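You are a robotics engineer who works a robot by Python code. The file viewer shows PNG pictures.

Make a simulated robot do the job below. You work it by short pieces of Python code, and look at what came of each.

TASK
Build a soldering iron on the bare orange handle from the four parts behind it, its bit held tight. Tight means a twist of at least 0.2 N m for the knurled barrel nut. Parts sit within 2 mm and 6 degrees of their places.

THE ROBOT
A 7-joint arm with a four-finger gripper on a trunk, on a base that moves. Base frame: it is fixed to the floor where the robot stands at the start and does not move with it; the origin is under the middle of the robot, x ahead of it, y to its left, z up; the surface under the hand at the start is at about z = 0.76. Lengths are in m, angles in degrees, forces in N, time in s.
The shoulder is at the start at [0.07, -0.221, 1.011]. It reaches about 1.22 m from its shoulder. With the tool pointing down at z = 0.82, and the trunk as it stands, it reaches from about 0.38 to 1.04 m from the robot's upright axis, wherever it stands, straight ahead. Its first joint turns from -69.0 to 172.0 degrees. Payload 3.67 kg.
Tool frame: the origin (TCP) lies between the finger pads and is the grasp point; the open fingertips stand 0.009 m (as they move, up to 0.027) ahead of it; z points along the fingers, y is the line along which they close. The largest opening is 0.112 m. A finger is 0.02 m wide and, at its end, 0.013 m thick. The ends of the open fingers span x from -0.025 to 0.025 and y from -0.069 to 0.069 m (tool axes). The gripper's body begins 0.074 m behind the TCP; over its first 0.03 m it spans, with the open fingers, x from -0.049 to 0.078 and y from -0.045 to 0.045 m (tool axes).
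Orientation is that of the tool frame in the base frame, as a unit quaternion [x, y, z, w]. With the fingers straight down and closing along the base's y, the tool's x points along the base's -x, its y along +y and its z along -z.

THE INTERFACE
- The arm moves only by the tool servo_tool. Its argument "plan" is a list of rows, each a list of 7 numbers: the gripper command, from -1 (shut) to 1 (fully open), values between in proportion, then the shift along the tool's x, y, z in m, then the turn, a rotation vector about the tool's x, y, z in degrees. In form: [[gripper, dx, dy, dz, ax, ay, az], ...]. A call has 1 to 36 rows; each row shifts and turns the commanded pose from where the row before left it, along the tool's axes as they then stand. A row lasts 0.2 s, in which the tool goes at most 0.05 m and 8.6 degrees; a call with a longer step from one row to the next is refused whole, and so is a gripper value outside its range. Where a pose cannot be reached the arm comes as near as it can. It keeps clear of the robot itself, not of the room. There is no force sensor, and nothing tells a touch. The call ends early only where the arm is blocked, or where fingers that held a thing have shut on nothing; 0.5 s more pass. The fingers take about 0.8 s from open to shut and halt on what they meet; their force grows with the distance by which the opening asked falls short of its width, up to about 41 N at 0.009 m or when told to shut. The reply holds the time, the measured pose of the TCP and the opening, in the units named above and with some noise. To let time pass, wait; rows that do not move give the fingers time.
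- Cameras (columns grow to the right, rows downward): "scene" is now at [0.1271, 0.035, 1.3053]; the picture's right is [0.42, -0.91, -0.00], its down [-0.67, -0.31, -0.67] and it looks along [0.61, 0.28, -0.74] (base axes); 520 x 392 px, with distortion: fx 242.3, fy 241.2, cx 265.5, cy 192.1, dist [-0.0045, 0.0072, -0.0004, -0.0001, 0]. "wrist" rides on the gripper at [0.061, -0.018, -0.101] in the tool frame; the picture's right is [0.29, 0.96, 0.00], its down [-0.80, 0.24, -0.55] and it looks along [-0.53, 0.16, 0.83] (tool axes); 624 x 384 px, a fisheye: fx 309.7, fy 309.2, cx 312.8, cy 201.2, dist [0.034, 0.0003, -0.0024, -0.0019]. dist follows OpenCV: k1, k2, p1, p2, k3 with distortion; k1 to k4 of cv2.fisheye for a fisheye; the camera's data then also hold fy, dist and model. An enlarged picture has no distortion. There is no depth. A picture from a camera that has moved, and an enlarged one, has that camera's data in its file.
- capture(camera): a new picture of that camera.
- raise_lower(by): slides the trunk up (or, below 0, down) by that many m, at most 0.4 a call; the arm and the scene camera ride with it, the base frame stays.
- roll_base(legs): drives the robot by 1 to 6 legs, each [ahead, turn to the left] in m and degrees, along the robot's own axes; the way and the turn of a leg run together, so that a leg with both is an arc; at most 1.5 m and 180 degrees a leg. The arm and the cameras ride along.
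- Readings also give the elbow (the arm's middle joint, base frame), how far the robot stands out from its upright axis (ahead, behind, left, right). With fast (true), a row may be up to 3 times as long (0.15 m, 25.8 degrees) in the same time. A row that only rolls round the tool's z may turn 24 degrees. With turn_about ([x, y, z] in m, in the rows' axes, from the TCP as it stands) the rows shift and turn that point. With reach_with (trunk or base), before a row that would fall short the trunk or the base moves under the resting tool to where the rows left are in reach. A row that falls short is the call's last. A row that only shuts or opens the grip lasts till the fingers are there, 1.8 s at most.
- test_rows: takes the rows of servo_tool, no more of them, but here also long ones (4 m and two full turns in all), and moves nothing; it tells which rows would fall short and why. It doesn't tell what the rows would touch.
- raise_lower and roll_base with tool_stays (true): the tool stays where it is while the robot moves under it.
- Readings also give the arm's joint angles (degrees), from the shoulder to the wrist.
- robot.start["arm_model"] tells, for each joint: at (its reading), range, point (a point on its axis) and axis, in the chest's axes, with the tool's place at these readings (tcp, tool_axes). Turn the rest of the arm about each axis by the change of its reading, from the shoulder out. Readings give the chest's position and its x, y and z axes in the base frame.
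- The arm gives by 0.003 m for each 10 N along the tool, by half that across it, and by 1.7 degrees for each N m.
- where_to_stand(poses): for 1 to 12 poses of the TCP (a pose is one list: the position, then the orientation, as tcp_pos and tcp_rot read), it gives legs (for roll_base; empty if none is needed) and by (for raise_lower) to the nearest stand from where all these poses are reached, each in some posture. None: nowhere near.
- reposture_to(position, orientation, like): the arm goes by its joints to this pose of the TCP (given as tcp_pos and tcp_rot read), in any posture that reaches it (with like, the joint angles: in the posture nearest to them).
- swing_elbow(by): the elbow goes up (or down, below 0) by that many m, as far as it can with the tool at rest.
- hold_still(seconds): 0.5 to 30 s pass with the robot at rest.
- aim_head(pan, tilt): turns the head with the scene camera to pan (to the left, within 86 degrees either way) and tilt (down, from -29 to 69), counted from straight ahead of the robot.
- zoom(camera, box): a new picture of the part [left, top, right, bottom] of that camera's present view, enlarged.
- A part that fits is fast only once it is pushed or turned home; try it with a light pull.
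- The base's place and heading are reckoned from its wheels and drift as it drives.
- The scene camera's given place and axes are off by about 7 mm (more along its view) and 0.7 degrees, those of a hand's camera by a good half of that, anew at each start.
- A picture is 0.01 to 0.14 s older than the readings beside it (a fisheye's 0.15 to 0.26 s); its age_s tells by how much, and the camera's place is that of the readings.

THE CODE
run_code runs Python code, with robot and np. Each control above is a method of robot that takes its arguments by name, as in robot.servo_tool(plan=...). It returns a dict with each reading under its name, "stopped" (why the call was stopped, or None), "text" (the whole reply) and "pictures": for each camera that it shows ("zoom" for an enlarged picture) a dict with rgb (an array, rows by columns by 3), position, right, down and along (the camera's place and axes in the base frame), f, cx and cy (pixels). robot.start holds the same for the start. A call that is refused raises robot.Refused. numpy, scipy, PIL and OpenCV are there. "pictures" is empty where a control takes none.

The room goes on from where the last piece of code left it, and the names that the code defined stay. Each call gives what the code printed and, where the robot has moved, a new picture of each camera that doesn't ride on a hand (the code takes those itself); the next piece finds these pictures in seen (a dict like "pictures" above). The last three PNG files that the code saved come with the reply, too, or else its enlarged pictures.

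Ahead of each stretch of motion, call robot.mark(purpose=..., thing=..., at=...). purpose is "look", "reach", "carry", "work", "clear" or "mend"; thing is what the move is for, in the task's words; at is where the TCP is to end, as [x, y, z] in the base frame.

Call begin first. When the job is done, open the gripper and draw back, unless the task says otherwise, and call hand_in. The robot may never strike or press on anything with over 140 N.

Request:
begin()

```text
The code runs in /workdir/runs/start0.
clock: 0.0
tcp_pos: [0.6386, 0.1353, 1.0817]
tcp_rot: [0.0, 1.0, 0.0, 0.0]
opening: 0.1121
joint angles: [125.0, 15.3, 80.3, 94.7, 123.5, 88.0, -104.1]
elbow: [0.4932, -0.325, 1.2997]
trunk travel left (down, up): [-0.459, 0.381]
robot x, y, heading: [-0.0006, -0.0001, -0.0]
stands out: [0.691, 0.28, 0.3, 0.401]
chest position: [-0.0004, -0.0006, 1.0116]
chest axes: [[1.0, 0.0, -0.0002], [0.0, 1.0, 0.0002], [0.0002, -0.0002, 1.0]]
head pan, tilt: [24.7, 47.8]
at 0 s; pictures: scene
```

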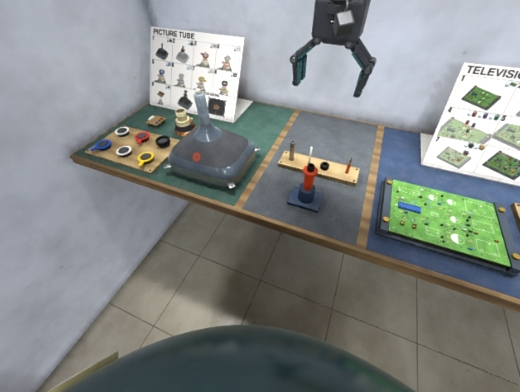

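```python
from PIL import Image
import cv2
print(robot.start.keys())
print(robot.start['arm_model'])
r=robot.zoom(camera='scene',box=[270,125,370,215])
z0=r['pictures']['zoom']
print({k:v for k,v in z0.items() if k!='rgb'}, z0['rgb'].shape)
Image.fromarray(z0['rgb']).save('z0.png')
r=robot.capture(camera='wrist')
w0=r['pictures']['wrist']
print({k:v for k,v in w0.items() if k!='rgb'}, w0['rgb'].shape)
Image.fromarray(w0['rgb']).resize((1248,768),Image.LANCZOS).save('w0.png')
print(r['text'])
```

```text
dict_keys(['stopped', 'text', 'clock', 'tcp_pos', 'tcp_rot', 'opening', 'joint angles', 'elbow', 'trunk travel left (down, up)', 'robot x, y, heading', 'stands out', 'chest position', 'chest axes', 'head pan, tilt', 'pictures', 'arm_model'])
{'at': [125.01, 15.3, 80.31, 94.66, 123.54, 88.04, -104.13], 'range': [[-66.0, 170.0], [-23.0, 147.0], [-147.0, 147.0], [2.0, 144.0], [-164.0, 164.0], [-115.0, 115.0], [-172.0, 172.0]], 'point': [[0.0698, -0.136, 0.0001], [0.0698, -0.2213, 0.0001], [0.193, -0.2624, 0.0865], [0.4919, -0.3237, 0.2884], [0.5591, -0.1816, 0.3035], [0.6389, 0.1347, 0.2925], [0.6389, 0.1347, 0.2375]], 'axis': [[0.0, -1.0, 0.0002], [0.5739, -0.0002, -0.8189], [0.7899, -0.2638, 0.5536], [-0.5293, 0.1624, 0.8327], [0.2444, 0.9691, -0.0337], [-0.9696, 0.2445, -0.0006], [0.0007, 0.0003, -1.0]], 'slides': [False, False, False, False, False, False, False], 'tcp': [0.639, 0.1347, 0.071], 'tool_axes': [[-1.0, 0.0005, -0.0007], [0.0005, 1.0, 0.0003], [0.0007, 0.0003, -1.0]]}
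{'position': array([0.1271, 0.035 , 1.3053]), 'right': array([ 4.179e-01, -9.085e-01, -3.000e-04]), 'down': array([-0.673 , -0.3093, -0.6719]), 'along': array([ 0.6103,  0.2809, -0.7407]), 'f': 1049.3, 'cx': 23.7, 'cy': 291.8, 'age_s': 0.044} (392, 520, 3)
{'position': array([0.5772, 0.1145, 1.184 ]), 'right': array([-0.2871,  0.9579,  0.0012]), 'down': array([0.7973, 0.2383, 0.5546]), 'along': array([ 0.531 ,  0.1602, -0.8321]), 'f': 309.7, 'cx': 312.8, 'cy': 201.2, 'fy': 309.2, 'dist': array([ 0.034 ,  0.0003, -0.0024, -0.0019]), 'model': 'fisheye', 'age_s': 0.182} (384, 624, 3)
taken
at 0 s; pictures: z0.png, w0.png
```

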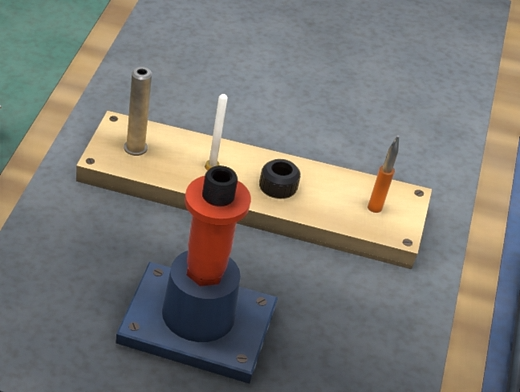

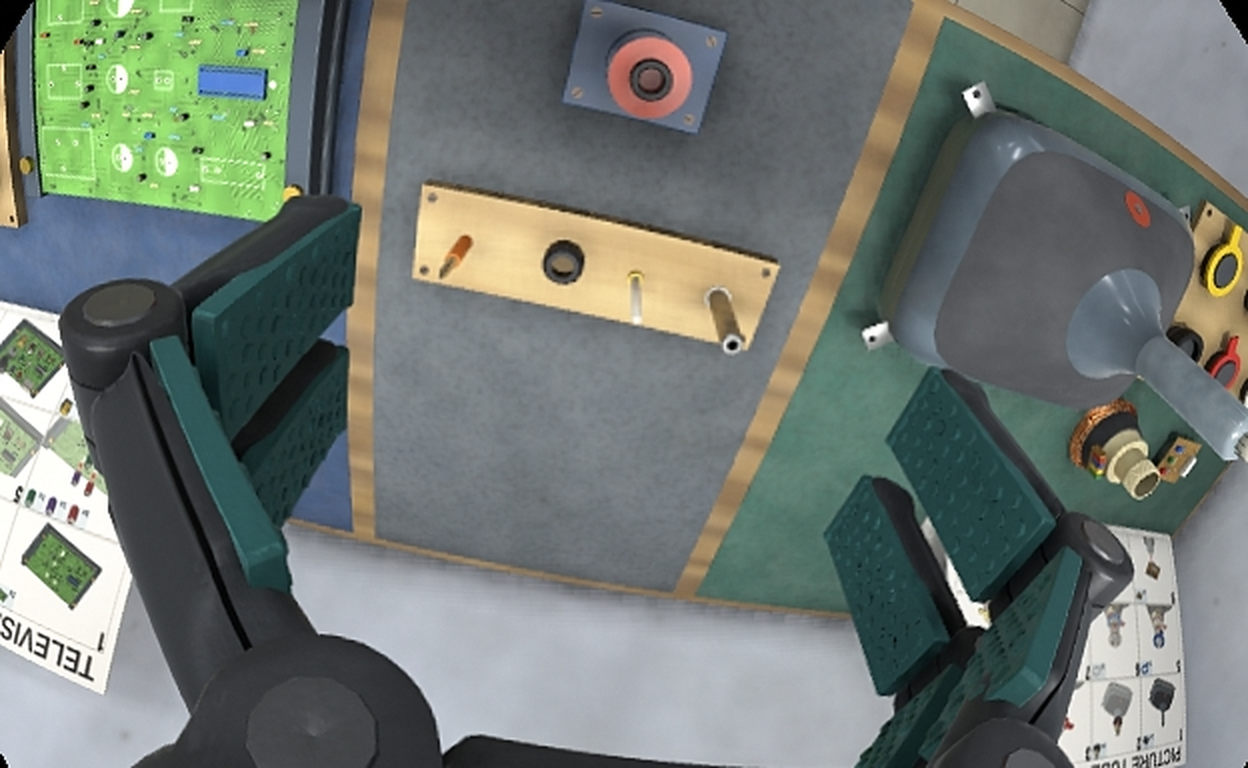

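```python
def Z(cam,box,name=None):
    r=robot.zoom(camera=cam,box=box)
    p=r['pictures']['zoom']
    if name: Image.fromarray(p['rgb']).resize((p['rgb'].shape[1]*2,p['rgb'].shape[0]*2),Image.LANCZOS).save(name)
    return p
def info(p): print({k:(np.round(v,4).tolist() if isinstance(v,np.ndarray) else v) for k,v in p.items() if k!='rgb'}, p['rgb'].shape)
sA=Z('scene',[275,132,325,170],'a.png'); info(sA)
sB=Z('scene',[312,145,362,183],'b.png'); info(sB)
sC=Z('scene',[275,158,345,212],'c.png'); info(sC)
```

```text
{'position': [0.1271, 0.035, 1.3053], 'right': [0.4179, -0.9085, -0.0003], 'down': [-0.673, -0.3093, -0.6719], 'along': [0.6103, 0.2809, -0.7407], 'f': 2485.5, 'cx': -94.3, 'cy': 619.2, 'age_s': 0.044} (392, 520, 3)
{'position': [0.1271, 0.035, 1.3053], 'right': [0.4179, -0.9085, -0.0003], 'down': [-0.673, -0.3093, -0.6719], 'along': [0.6103, 0.2809, -0.7407], 'f': 2485.5, 'cx': -474.0, 'cy': 484.9, 'age_s': 0.044} (392, 520, 3)
{'position': [0.1271, 0.035, 1.3053], 'right': [0.4179, -0.9085, -0.0003], 'down': [-0.673, -0.3093, -0.6719], 'along': [0.6103, 0.2809, -0.7407], 'f': 1746.7, 'cx': -61.2, 'cy': 247.1, 'age_s': 0.044} (392, 520, 3)
at 0 s; pictures: a.png, b.png, c.png
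```

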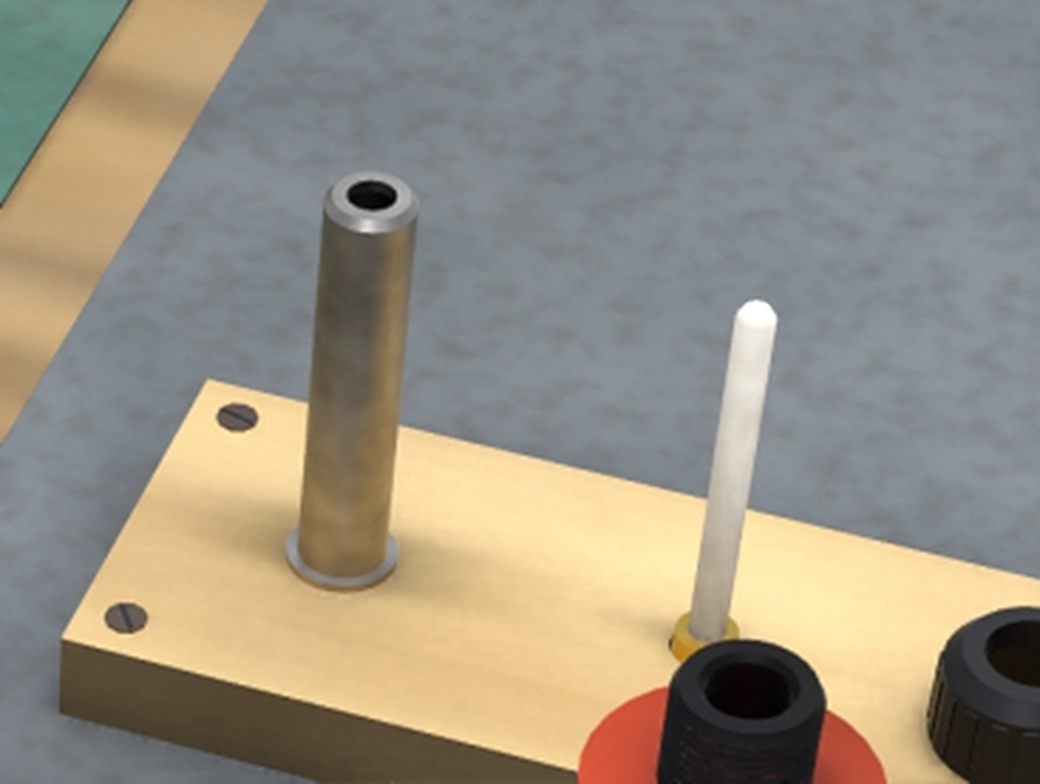

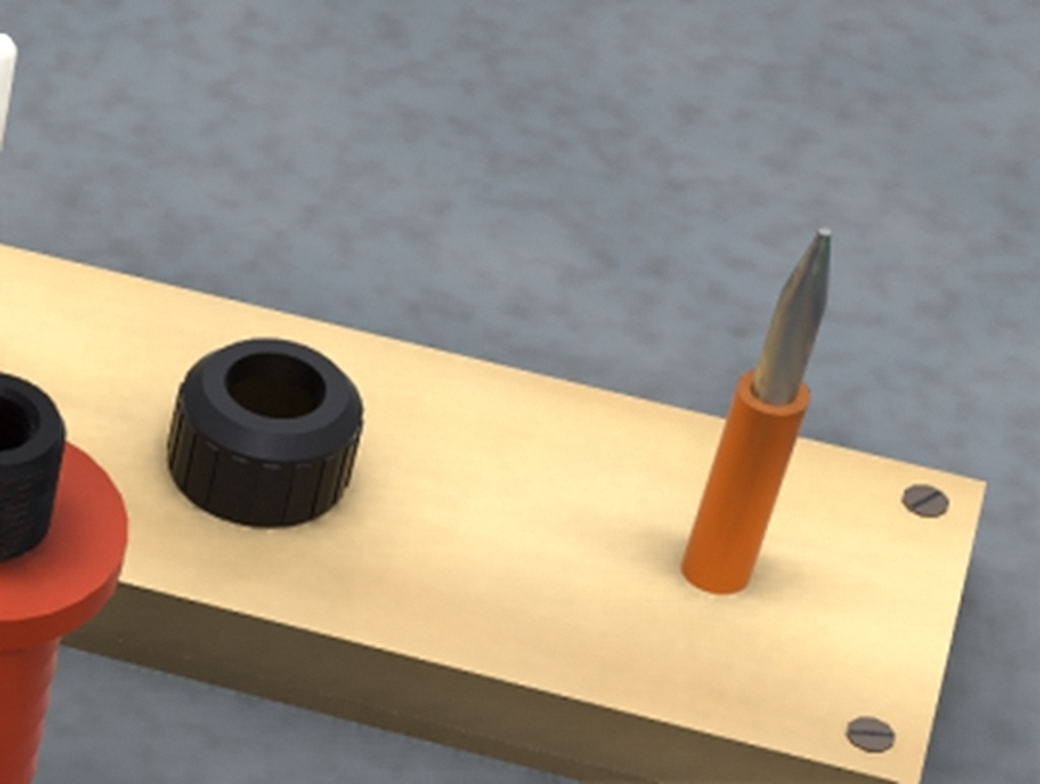

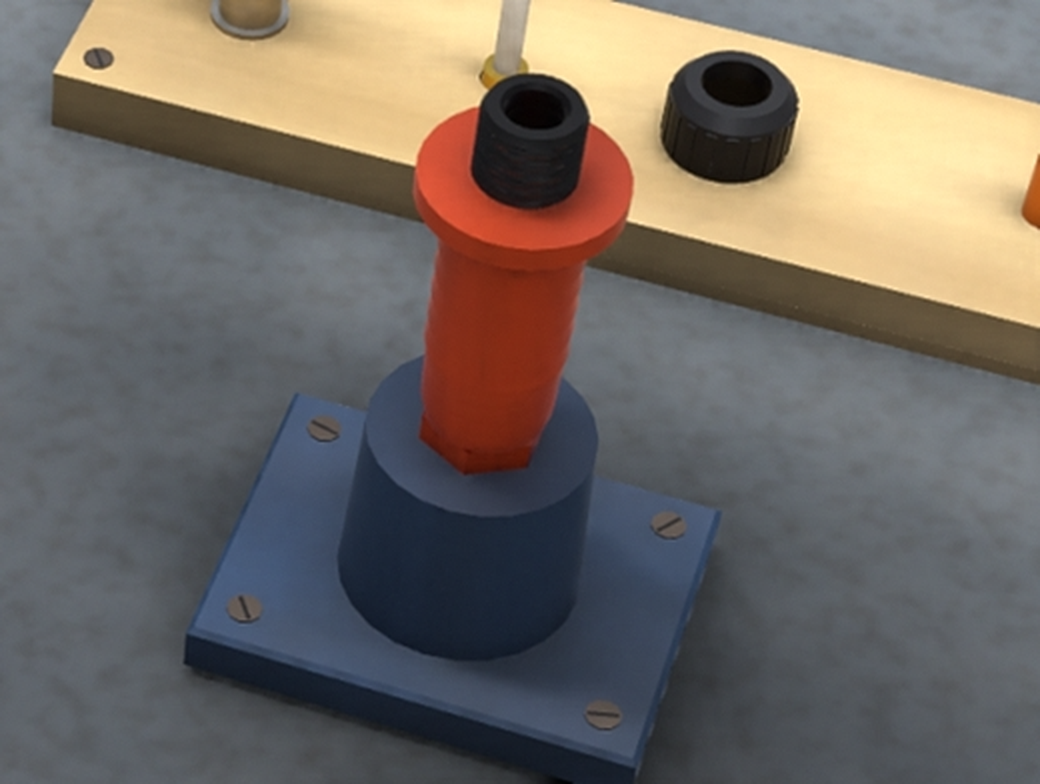

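```python
wA=Z('wrist',[300,120,400,182],'a.png'); info(wA)
wB=Z('wrist',[205,95,305,157],'b.png'); info(wB)
wC=Z('wrist',[270,0,380,68],'c.png'); info(wC)
```

```text
{'position': [0.5772, 0.1145, 1.184], 'right': [-0.2871, 0.9579, 0.0012], 'down': [0.7973, 0.2383, 0.5546], 'along': [0.531, 0.1602, -0.8321], 'f': 1849.9, 'cx': 78.3, 'cy': 623.4, 'age_s': 0.182} (624, 624, 3)
{'position': [0.5772, 0.1145, 1.184], 'right': [-0.2871, 0.9579, 0.0012], 'down': [0.7973, 0.2383, 0.5546], 'along': [0.531, 0.1602, -0.8321], 'f': 1783.7, 'cx': 669.3, 'cy': 770.5, 'age_s': 0.182} (624, 624, 3)
{'position': [0.5772, 0.1145, 1.184], 'right': [-0.2871, 0.9579, 0.0012], 'down': [0.7973, 0.2383, 0.5546], 'along': [0.531, 0.1602, -0.8321], 'f': 1510.0, 'cx': 241.3, 'cy': 1230.6, 'age_s': 0.182} (624, 624, 3)
at 0 s; pictures: a.png, b.png, c.png
```

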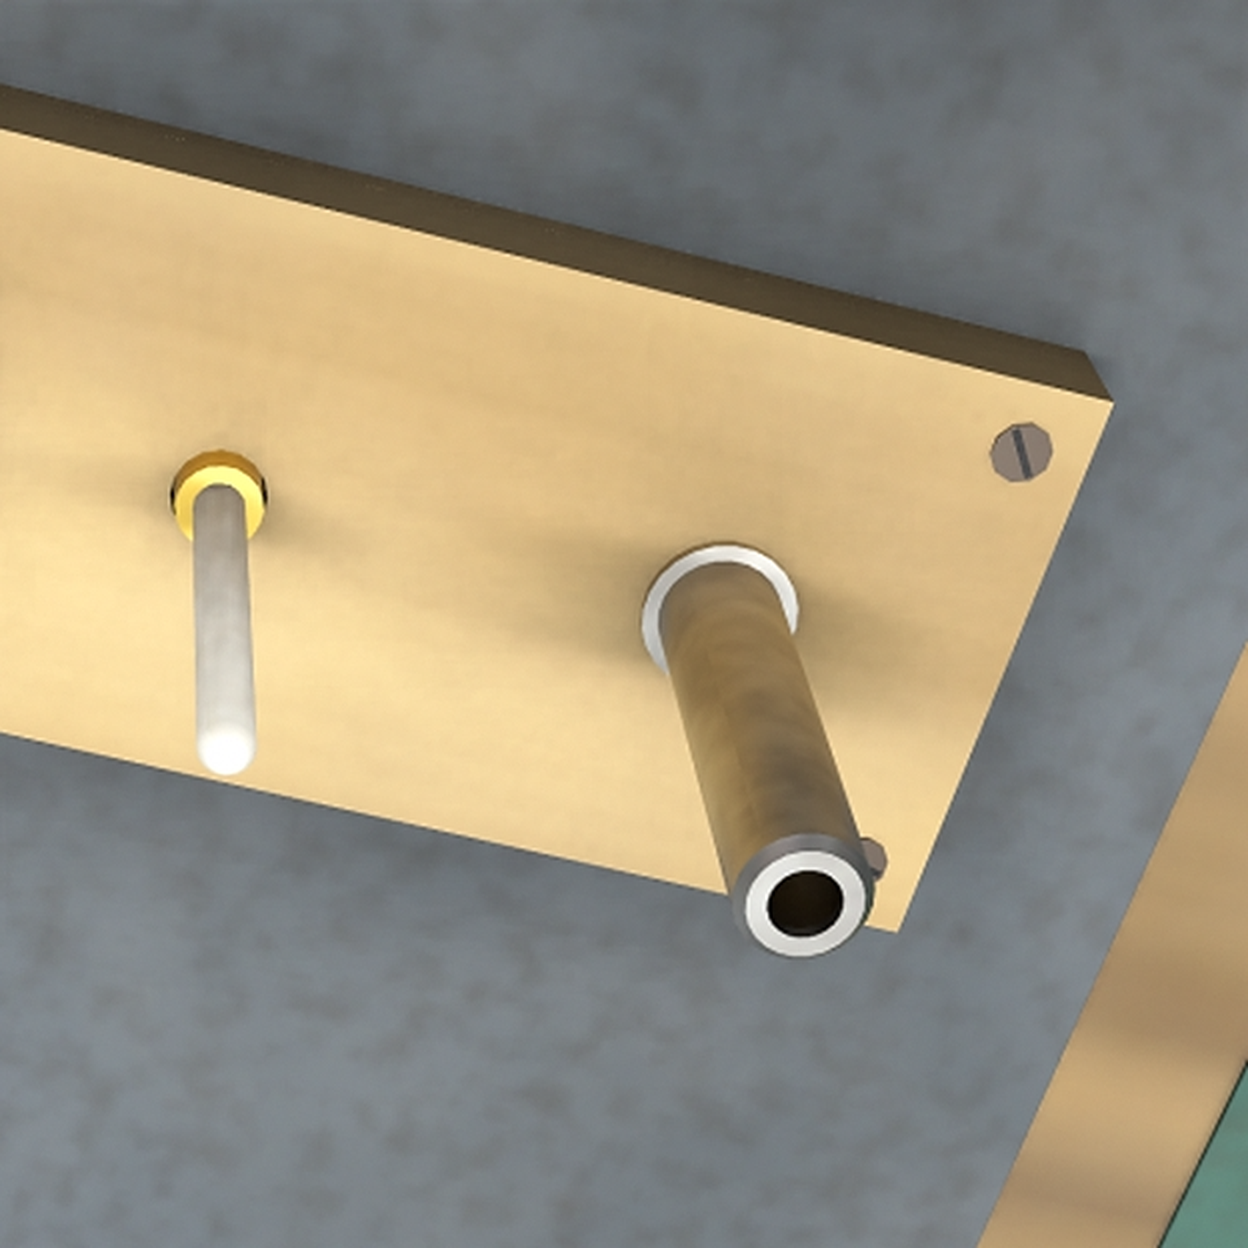

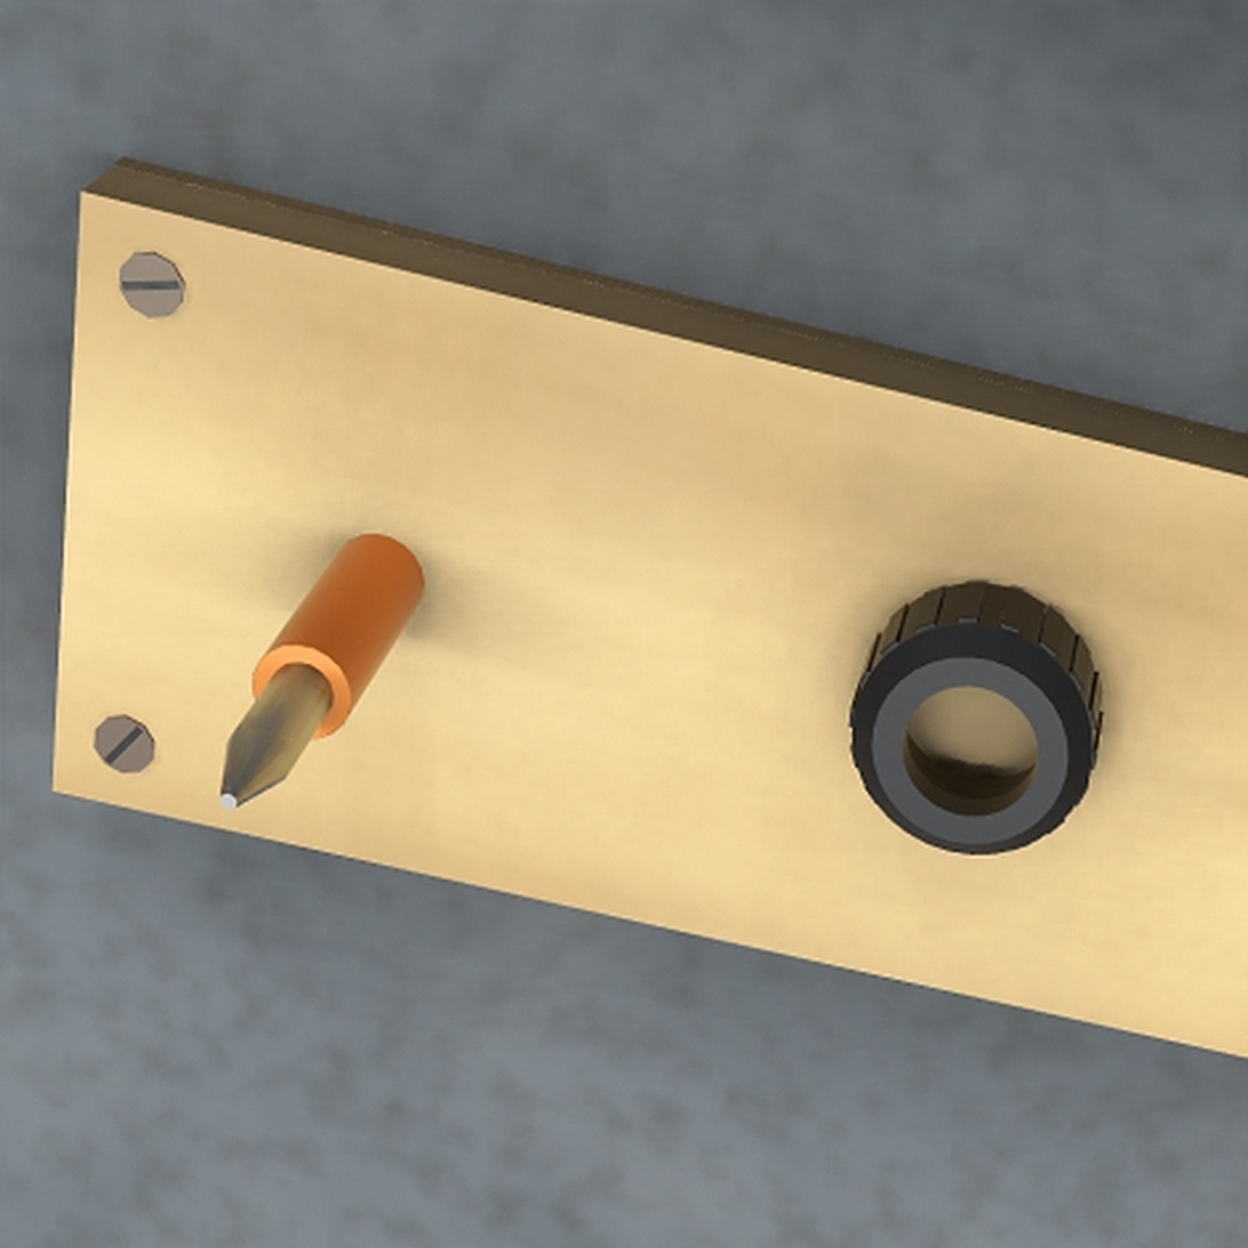

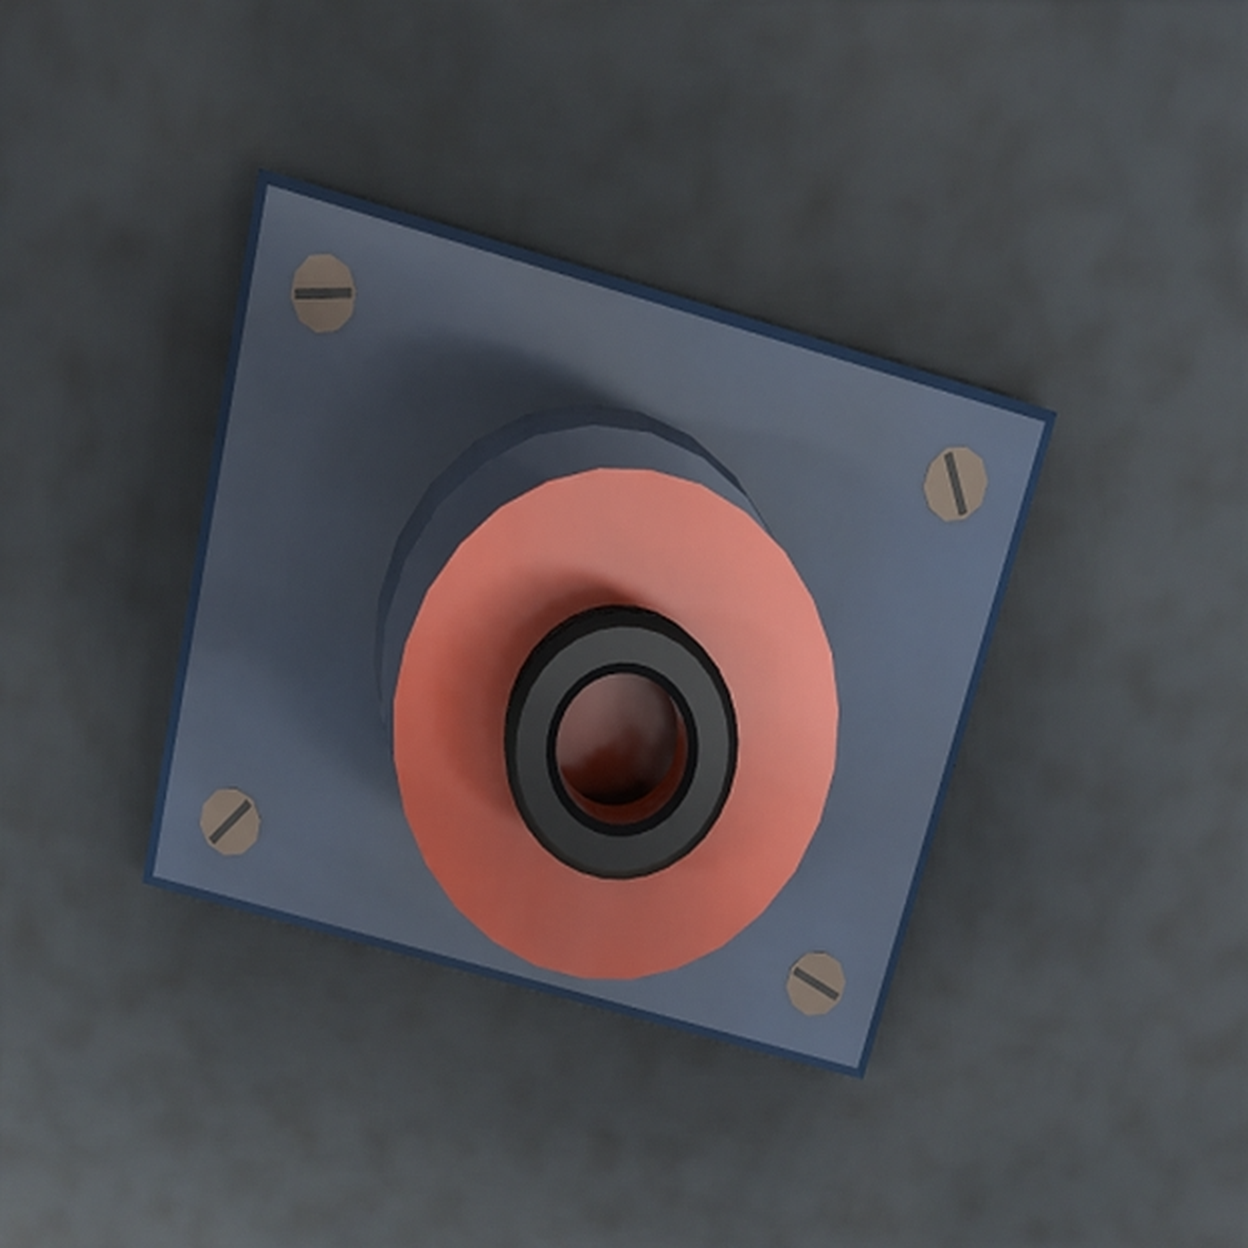

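```python
from scipy.spatial.transform import Rotation as Rot
from scipy.optimize import least_squares
np.set_printoptions(precision=4,suppress=True,linewidth=160)
def Rc(p): return np.array([p['right'],p['down'],p['along']]).T
def ray(p,U,V,s=2):
    u=(U+0.5)/s-0.5; v=(V+0.5)/s-0.5
    d=Rc(p)@np.array([(u-p['cx'])/p['f'],(v-p['cy'])/p['f'],1]); return np.array(p['position']),d/np.linalg.norm(d)
def tri(rays):
    A=sum(np.eye(3)-np.outer(d,d) for o,d in rays); b=sum((np.eye(3)-np.outer(d,d))@o for o,d in rays)
    X=np.linalg.solve(A,b); return X,[round(1000*np.linalg.norm(np.cross(X-o,d)),2) for o,d in rays]
obs={
'barrel_top':[(sA,372,195),(wA,805,903)],
'barrel_base':[(sA,342,552),(wA,720,614)],
'heater_tip':[(sA,756,319),(wA,226,745)],
'heater_collar':[(sA,707,633),(wA,220,508)],
'scr_nl':[(sA,126,618),(wA,1021,452)],
'c_nl':[(sA,62,637),(wA,1114,403)],
'c_fl':[(sA,208,379),(wA,898,933)],
'c_nl_b':[(sA,60,712),(wA,1088,352)],
'nut_top':[(sB,276,384),(wB,970,750)],
'bit_tip':[(sB,824,232),(wB,229,801)],
'bit_sh':[(sB,773,392),(wB,301,692)],
'scr_nr':[(sB,870,734),(wB,152,285)],
'scr_fr':[(sB,925,500),(wB,124,743)],
'c_fr':[(sB,986,482),(wB,53,791)],
'h_top':[(sC,534,106),(wC,622,748)],
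'h_flange':[(sC,524,178),(wC,616,724)],
'b_fl':[(sC,323,428),(wC,816,983)],
'b_fr':[(sC,668,525),(wC,230,821)],
'b_nl':[(sC,244,608),(wC,955,484)],
'b_nr':[(sC,603,714),(wC,323,293)],
}
for k,v in obs.items():
    print(k,*tri([ray(*o) for o in v]))
r=robot.capture(camera='wrist'); print(r.keys())
for i in range(4): info(robot.capture(camera='wrist')['pictures']['wrist'])
```

```text
barrel_top [0.7281 0.223  0.8554] [np.float64(4.95), np.float64(4.95)]
barrel_base [0.7278 0.2226 0.7859] [np.float64(5.55), np.float64(5.55)]
heater_tip [0.7327 0.1634 0.8469] [np.float64(5.19), np.float64(5.19)]
heater_collar [0.7329 0.1632 0.7852] [np.float64(5.79), np.float64(5.79)]
scr_nl [0.6998 0.2485 0.7848] [np.float64(5.35), np.float64(5.35)]
c_nl [0.6914 0.256  0.7848] [np.float64(5.39), np.float64(5.39)]
c_fl [0.76   0.2585 0.7869] [np.float64(5.53), np.float64(5.53)]
c_nl_b [0.6911 0.256  0.7693] [np.float64(5.69), np.float64(5.69)]
nut_top [0.7332 0.1123 0.7983] [np.float64(5.58), np.float64(5.58)]
bit_tip [0.7423 0.0421 0.8439] [np.float64(5.24), np.float64(5.24)]
bit_sh [0.7419 0.0419 0.814 ] [np.float64(5.42), np.float64(5.42)]
scr_nr [0.7156 0.0131 0.7779] [np.float64(5.6), np.float64(5.6)]
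scr_fr [0.7703 0.0156 0.7784] [np.float64(5.91), np.float64(5.91)]
c_fr [0.7795 0.0077 0.7774] [np.float64(6.03), np.float64(6.03)]
h_top [0.5941 0.1277 0.8977] [np.float64(4.1), np.float64(4.1)]
h_flange [0.5935 0.1273 0.8814] [np.float64(4.4), np.float64(4.4)]
b_fl [0.6179 0.1644 0.777 ] [np.float64(5.12), np.float64(5.12)]
b_fr [0.622  0.0916 0.7754] [np.float64(5.08), np.float64(5.08)]
b_nl [0.5655 0.1619 0.7765] [np.float64(5.01), np.float64(5.01)]
b_nr [0.5693 0.0892 0.7754] [np.float64(4.89), np.float64(4.89)]
dict_keys(['stopped', 'text', 'taken', 'pictures'])
{'position': [0.5772, 0.1145, 1.184], 'right': [-0.2871, 0.9579, 0.0012], 'down': [0.7973, 0.2383, 0.5546], 'along': [0.531, 0.1602, -0.8321], 'f': 309.7, 'cx': 312.8, 'cy': 201.2, 'fy': 309.2, 'dist': [0.034, 0.0003, -0.0024, -0.0019], 'model': 'fisheye', 'age_s': 0.182} (384, 624, 3)
{'position': [0.5772, 0.1145, 1.184], 'right': [-0.2871, 0.9579, 0.0012], 'down': [0.7973, 0.2383, 0.5546], 'along': [0.531, 0.1602, -0.8321], 'f': 309.7, 'cx': 312.8, 'cy': 201.2, 'fy': 309.2, 'dist': [0.034, 0.0003, -0.0024, -0.0019], 'model': 'fisheye', 'age_s': 0.182} (384, 624, 3)
{'position': [0.5772, 0.1145, 1.184], 'right': [-0.2871, 0.9579, 0.0012], 'down': [0.7973, 0.2383, 0.5546], 'along': [0.531, 0.1602, -0.8321], 'f': 309.7, 'cx': 312.8, 'cy': 201.2, 'fy': 309.2, 'dist': [0.034, 0.0003, -0.0024, -0.0019], 'model': 'fisheye', 'age_s': 0.182} (384, 624, 3)
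{'position': [0.5772, 0.1145, 1.184], 'right': [-0.2871, 0.9579, 0.0012], 'down': [0.7973, 0.2383, 0.5546], 'along': [0.531, 0.1602, -0.8321], 'f': 309.7, 'cx': 312.8, 'cy': 201.2, 'fy': 309.2, 'dist': [0.034, 0.0003, -0.0024, -0.0019], 'model': 'fisheye', 'age_s': 0.182} (384, 624, 3)
at 0 s; pictures: none, as the robot has not moved
```

```python
sG=Z('scene',[275,0,405,100],'a.png'); info(sG)
sH=Z('scene',[295,157,327,181],'b.png'); info(sH)
wG=Z('wrist',[380,160,600,380],'c.png'); info(wG)
```

```text
{'position': [0.1271, 0.035, 1.3053], 'right': [0.4179, -0.9085, -0.0003], 'down': [-0.673, -0.3093, -0.6719], 'along': [0.6103, 0.2809, -0.7407], 'f': 946.2, 'cx': -31.2, 'cy': 752.7, 'age_s': 0.044} (392, 520, 3)
{'position': [0.1271, 0.035, 1.3053], 'right': [0.4179, -0.9085, -0.0003], 'down': [-0.673, -0.3093, -0.6719], 'along': [0.6103, 0.2809, -0.7407], 'f': 3756.8, 'cx': -445.6, 'cy': 555.9, 'age_s': 0.044} (392, 520, 3)
{'position': [0.5772, 0.1145, 1.184], 'right': [-0.2871, 0.9579, 0.0012], 'down': [0.7973, 0.2383, 0.5546], 'along': [0.531, 0.1602, -0.8321], 'f': 484.1, 'cx': -107.2, 'cy': 128.5, 'age_s': 0.182} (624, 624, 3)
at 0 s; pictures: a.png, b.png, c.png
```

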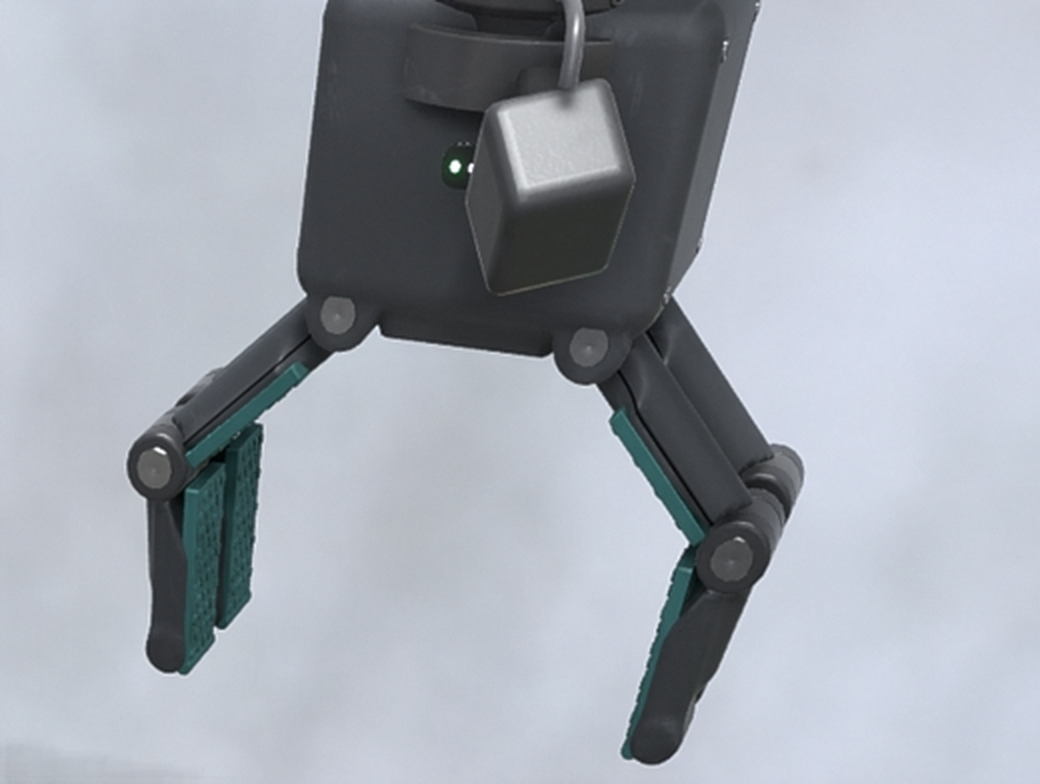

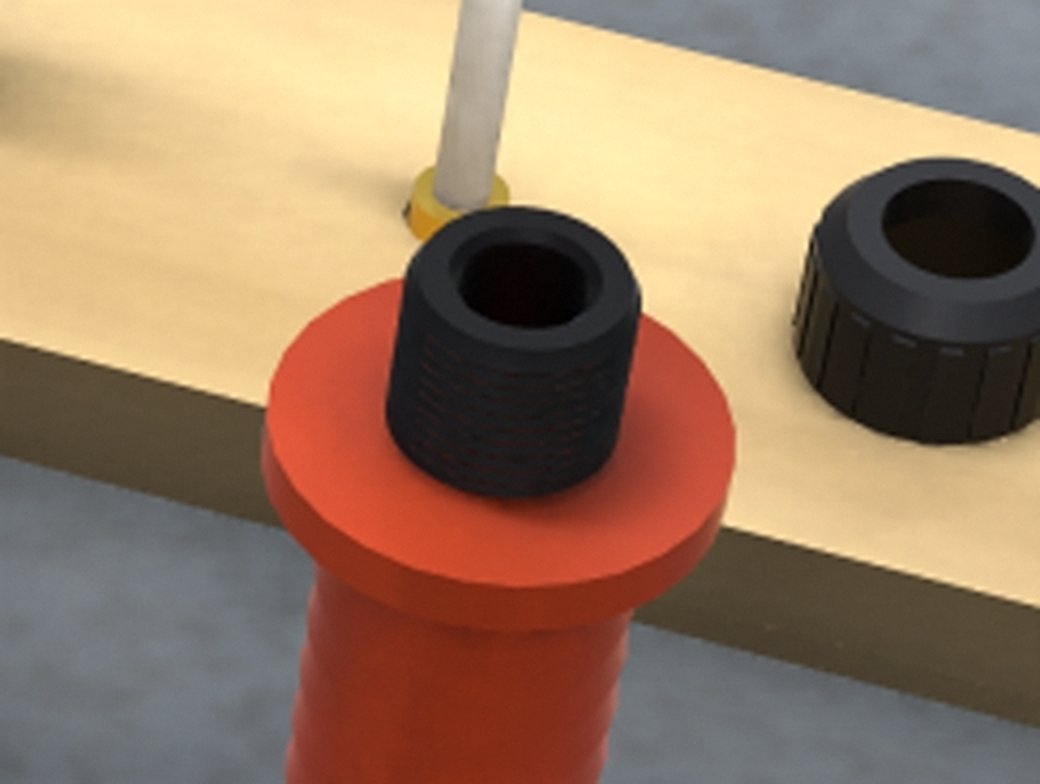

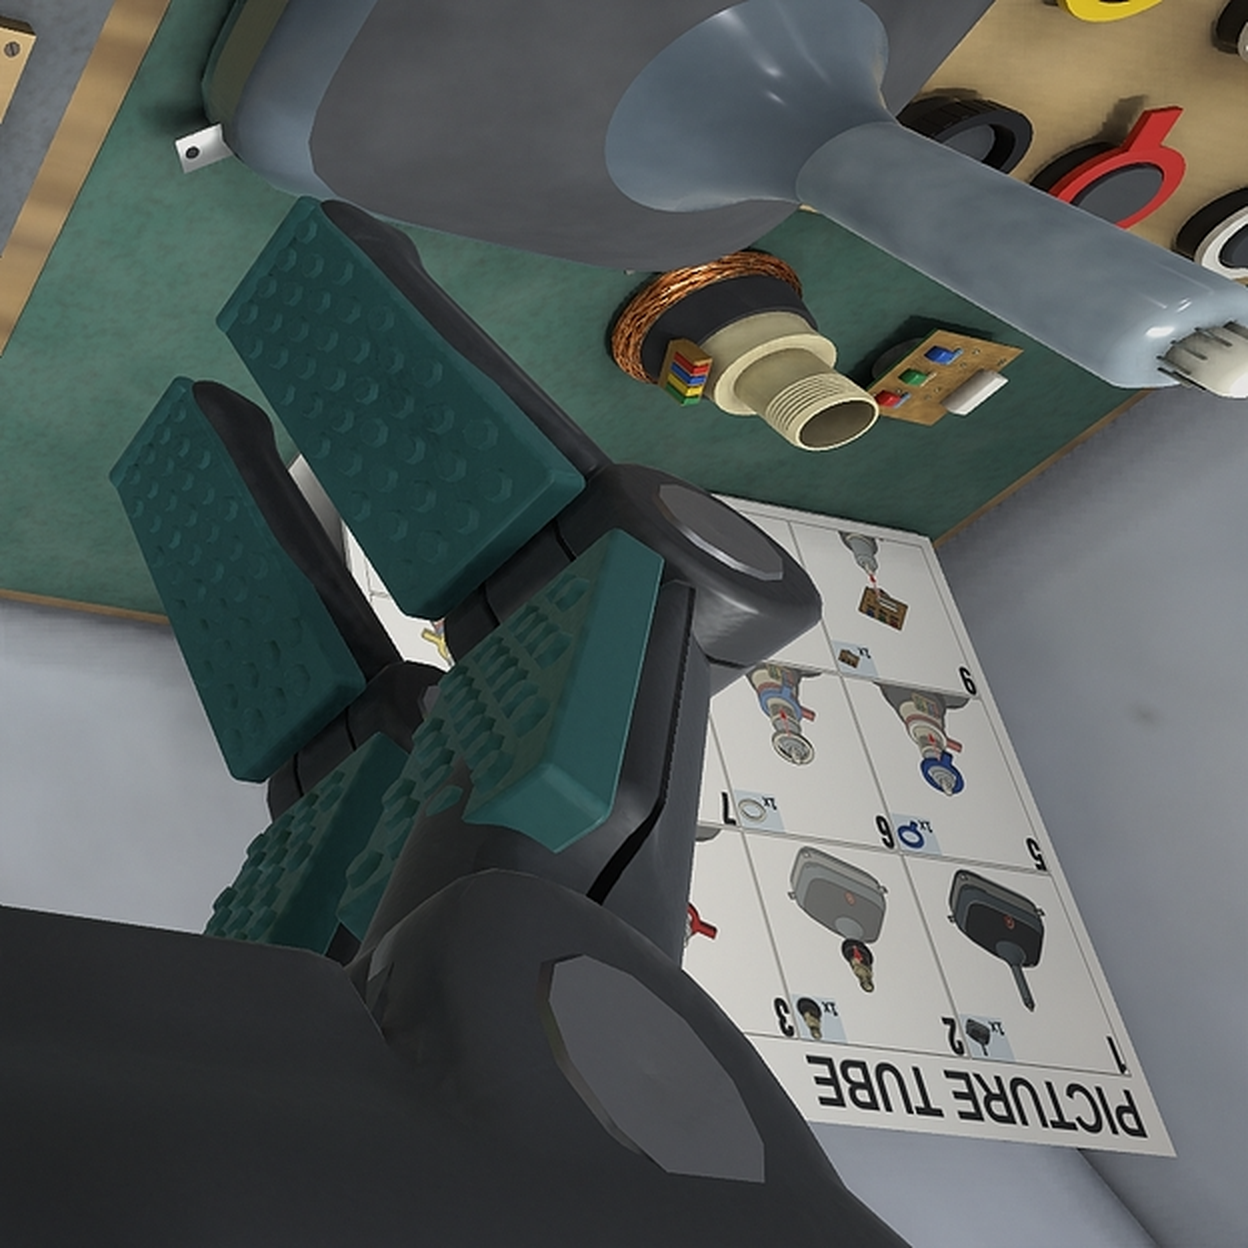

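```python
wP=Z('wrist',[400,175,570,355],'a.png'); info(wP)
wM=Z('wrist',[20,85,190,285],'b.png'); info(wM)
wQ=Z('wrist',[100,300,220,384],'c.png'); info(wQ)
```

```text
{'position': [0.5772, 0.1145, 1.184], 'right': [-0.2871, 0.9579, 0.0012], 'down': [0.7973, 0.2383, 0.5546], 'along': [0.531, 0.1602, -0.8321], 'f': 700.8, 'cx': -202.8, 'cy': 102.2, 'age_s': 0.182} (624, 624, 3)
{'position': [0.5772, 0.1145, 1.184], 'right': [-0.2871, 0.9579, 0.0012], 'down': [0.7973, 0.2383, 0.5546], 'along': [0.531, 0.1602, -0.8321], 'f': 628.0, 'cx': 885.3, 'cy': 365.3, 'age_s': 0.182} (624, 624, 3)
{'position': [0.5772, 0.1145, 1.184], 'right': [-0.2871, 0.9579, 0.0012], 'down': [0.7973, 0.2383, 0.5546], 'along': [0.531, 0.1602, -0.8321], 'f': 1027.7, 'cx': 950.8, 'cy': -271.6, 'age_s': 0.182} (624, 624, 3)
at 0 s; pictures: a.png, b.png, c.png
```

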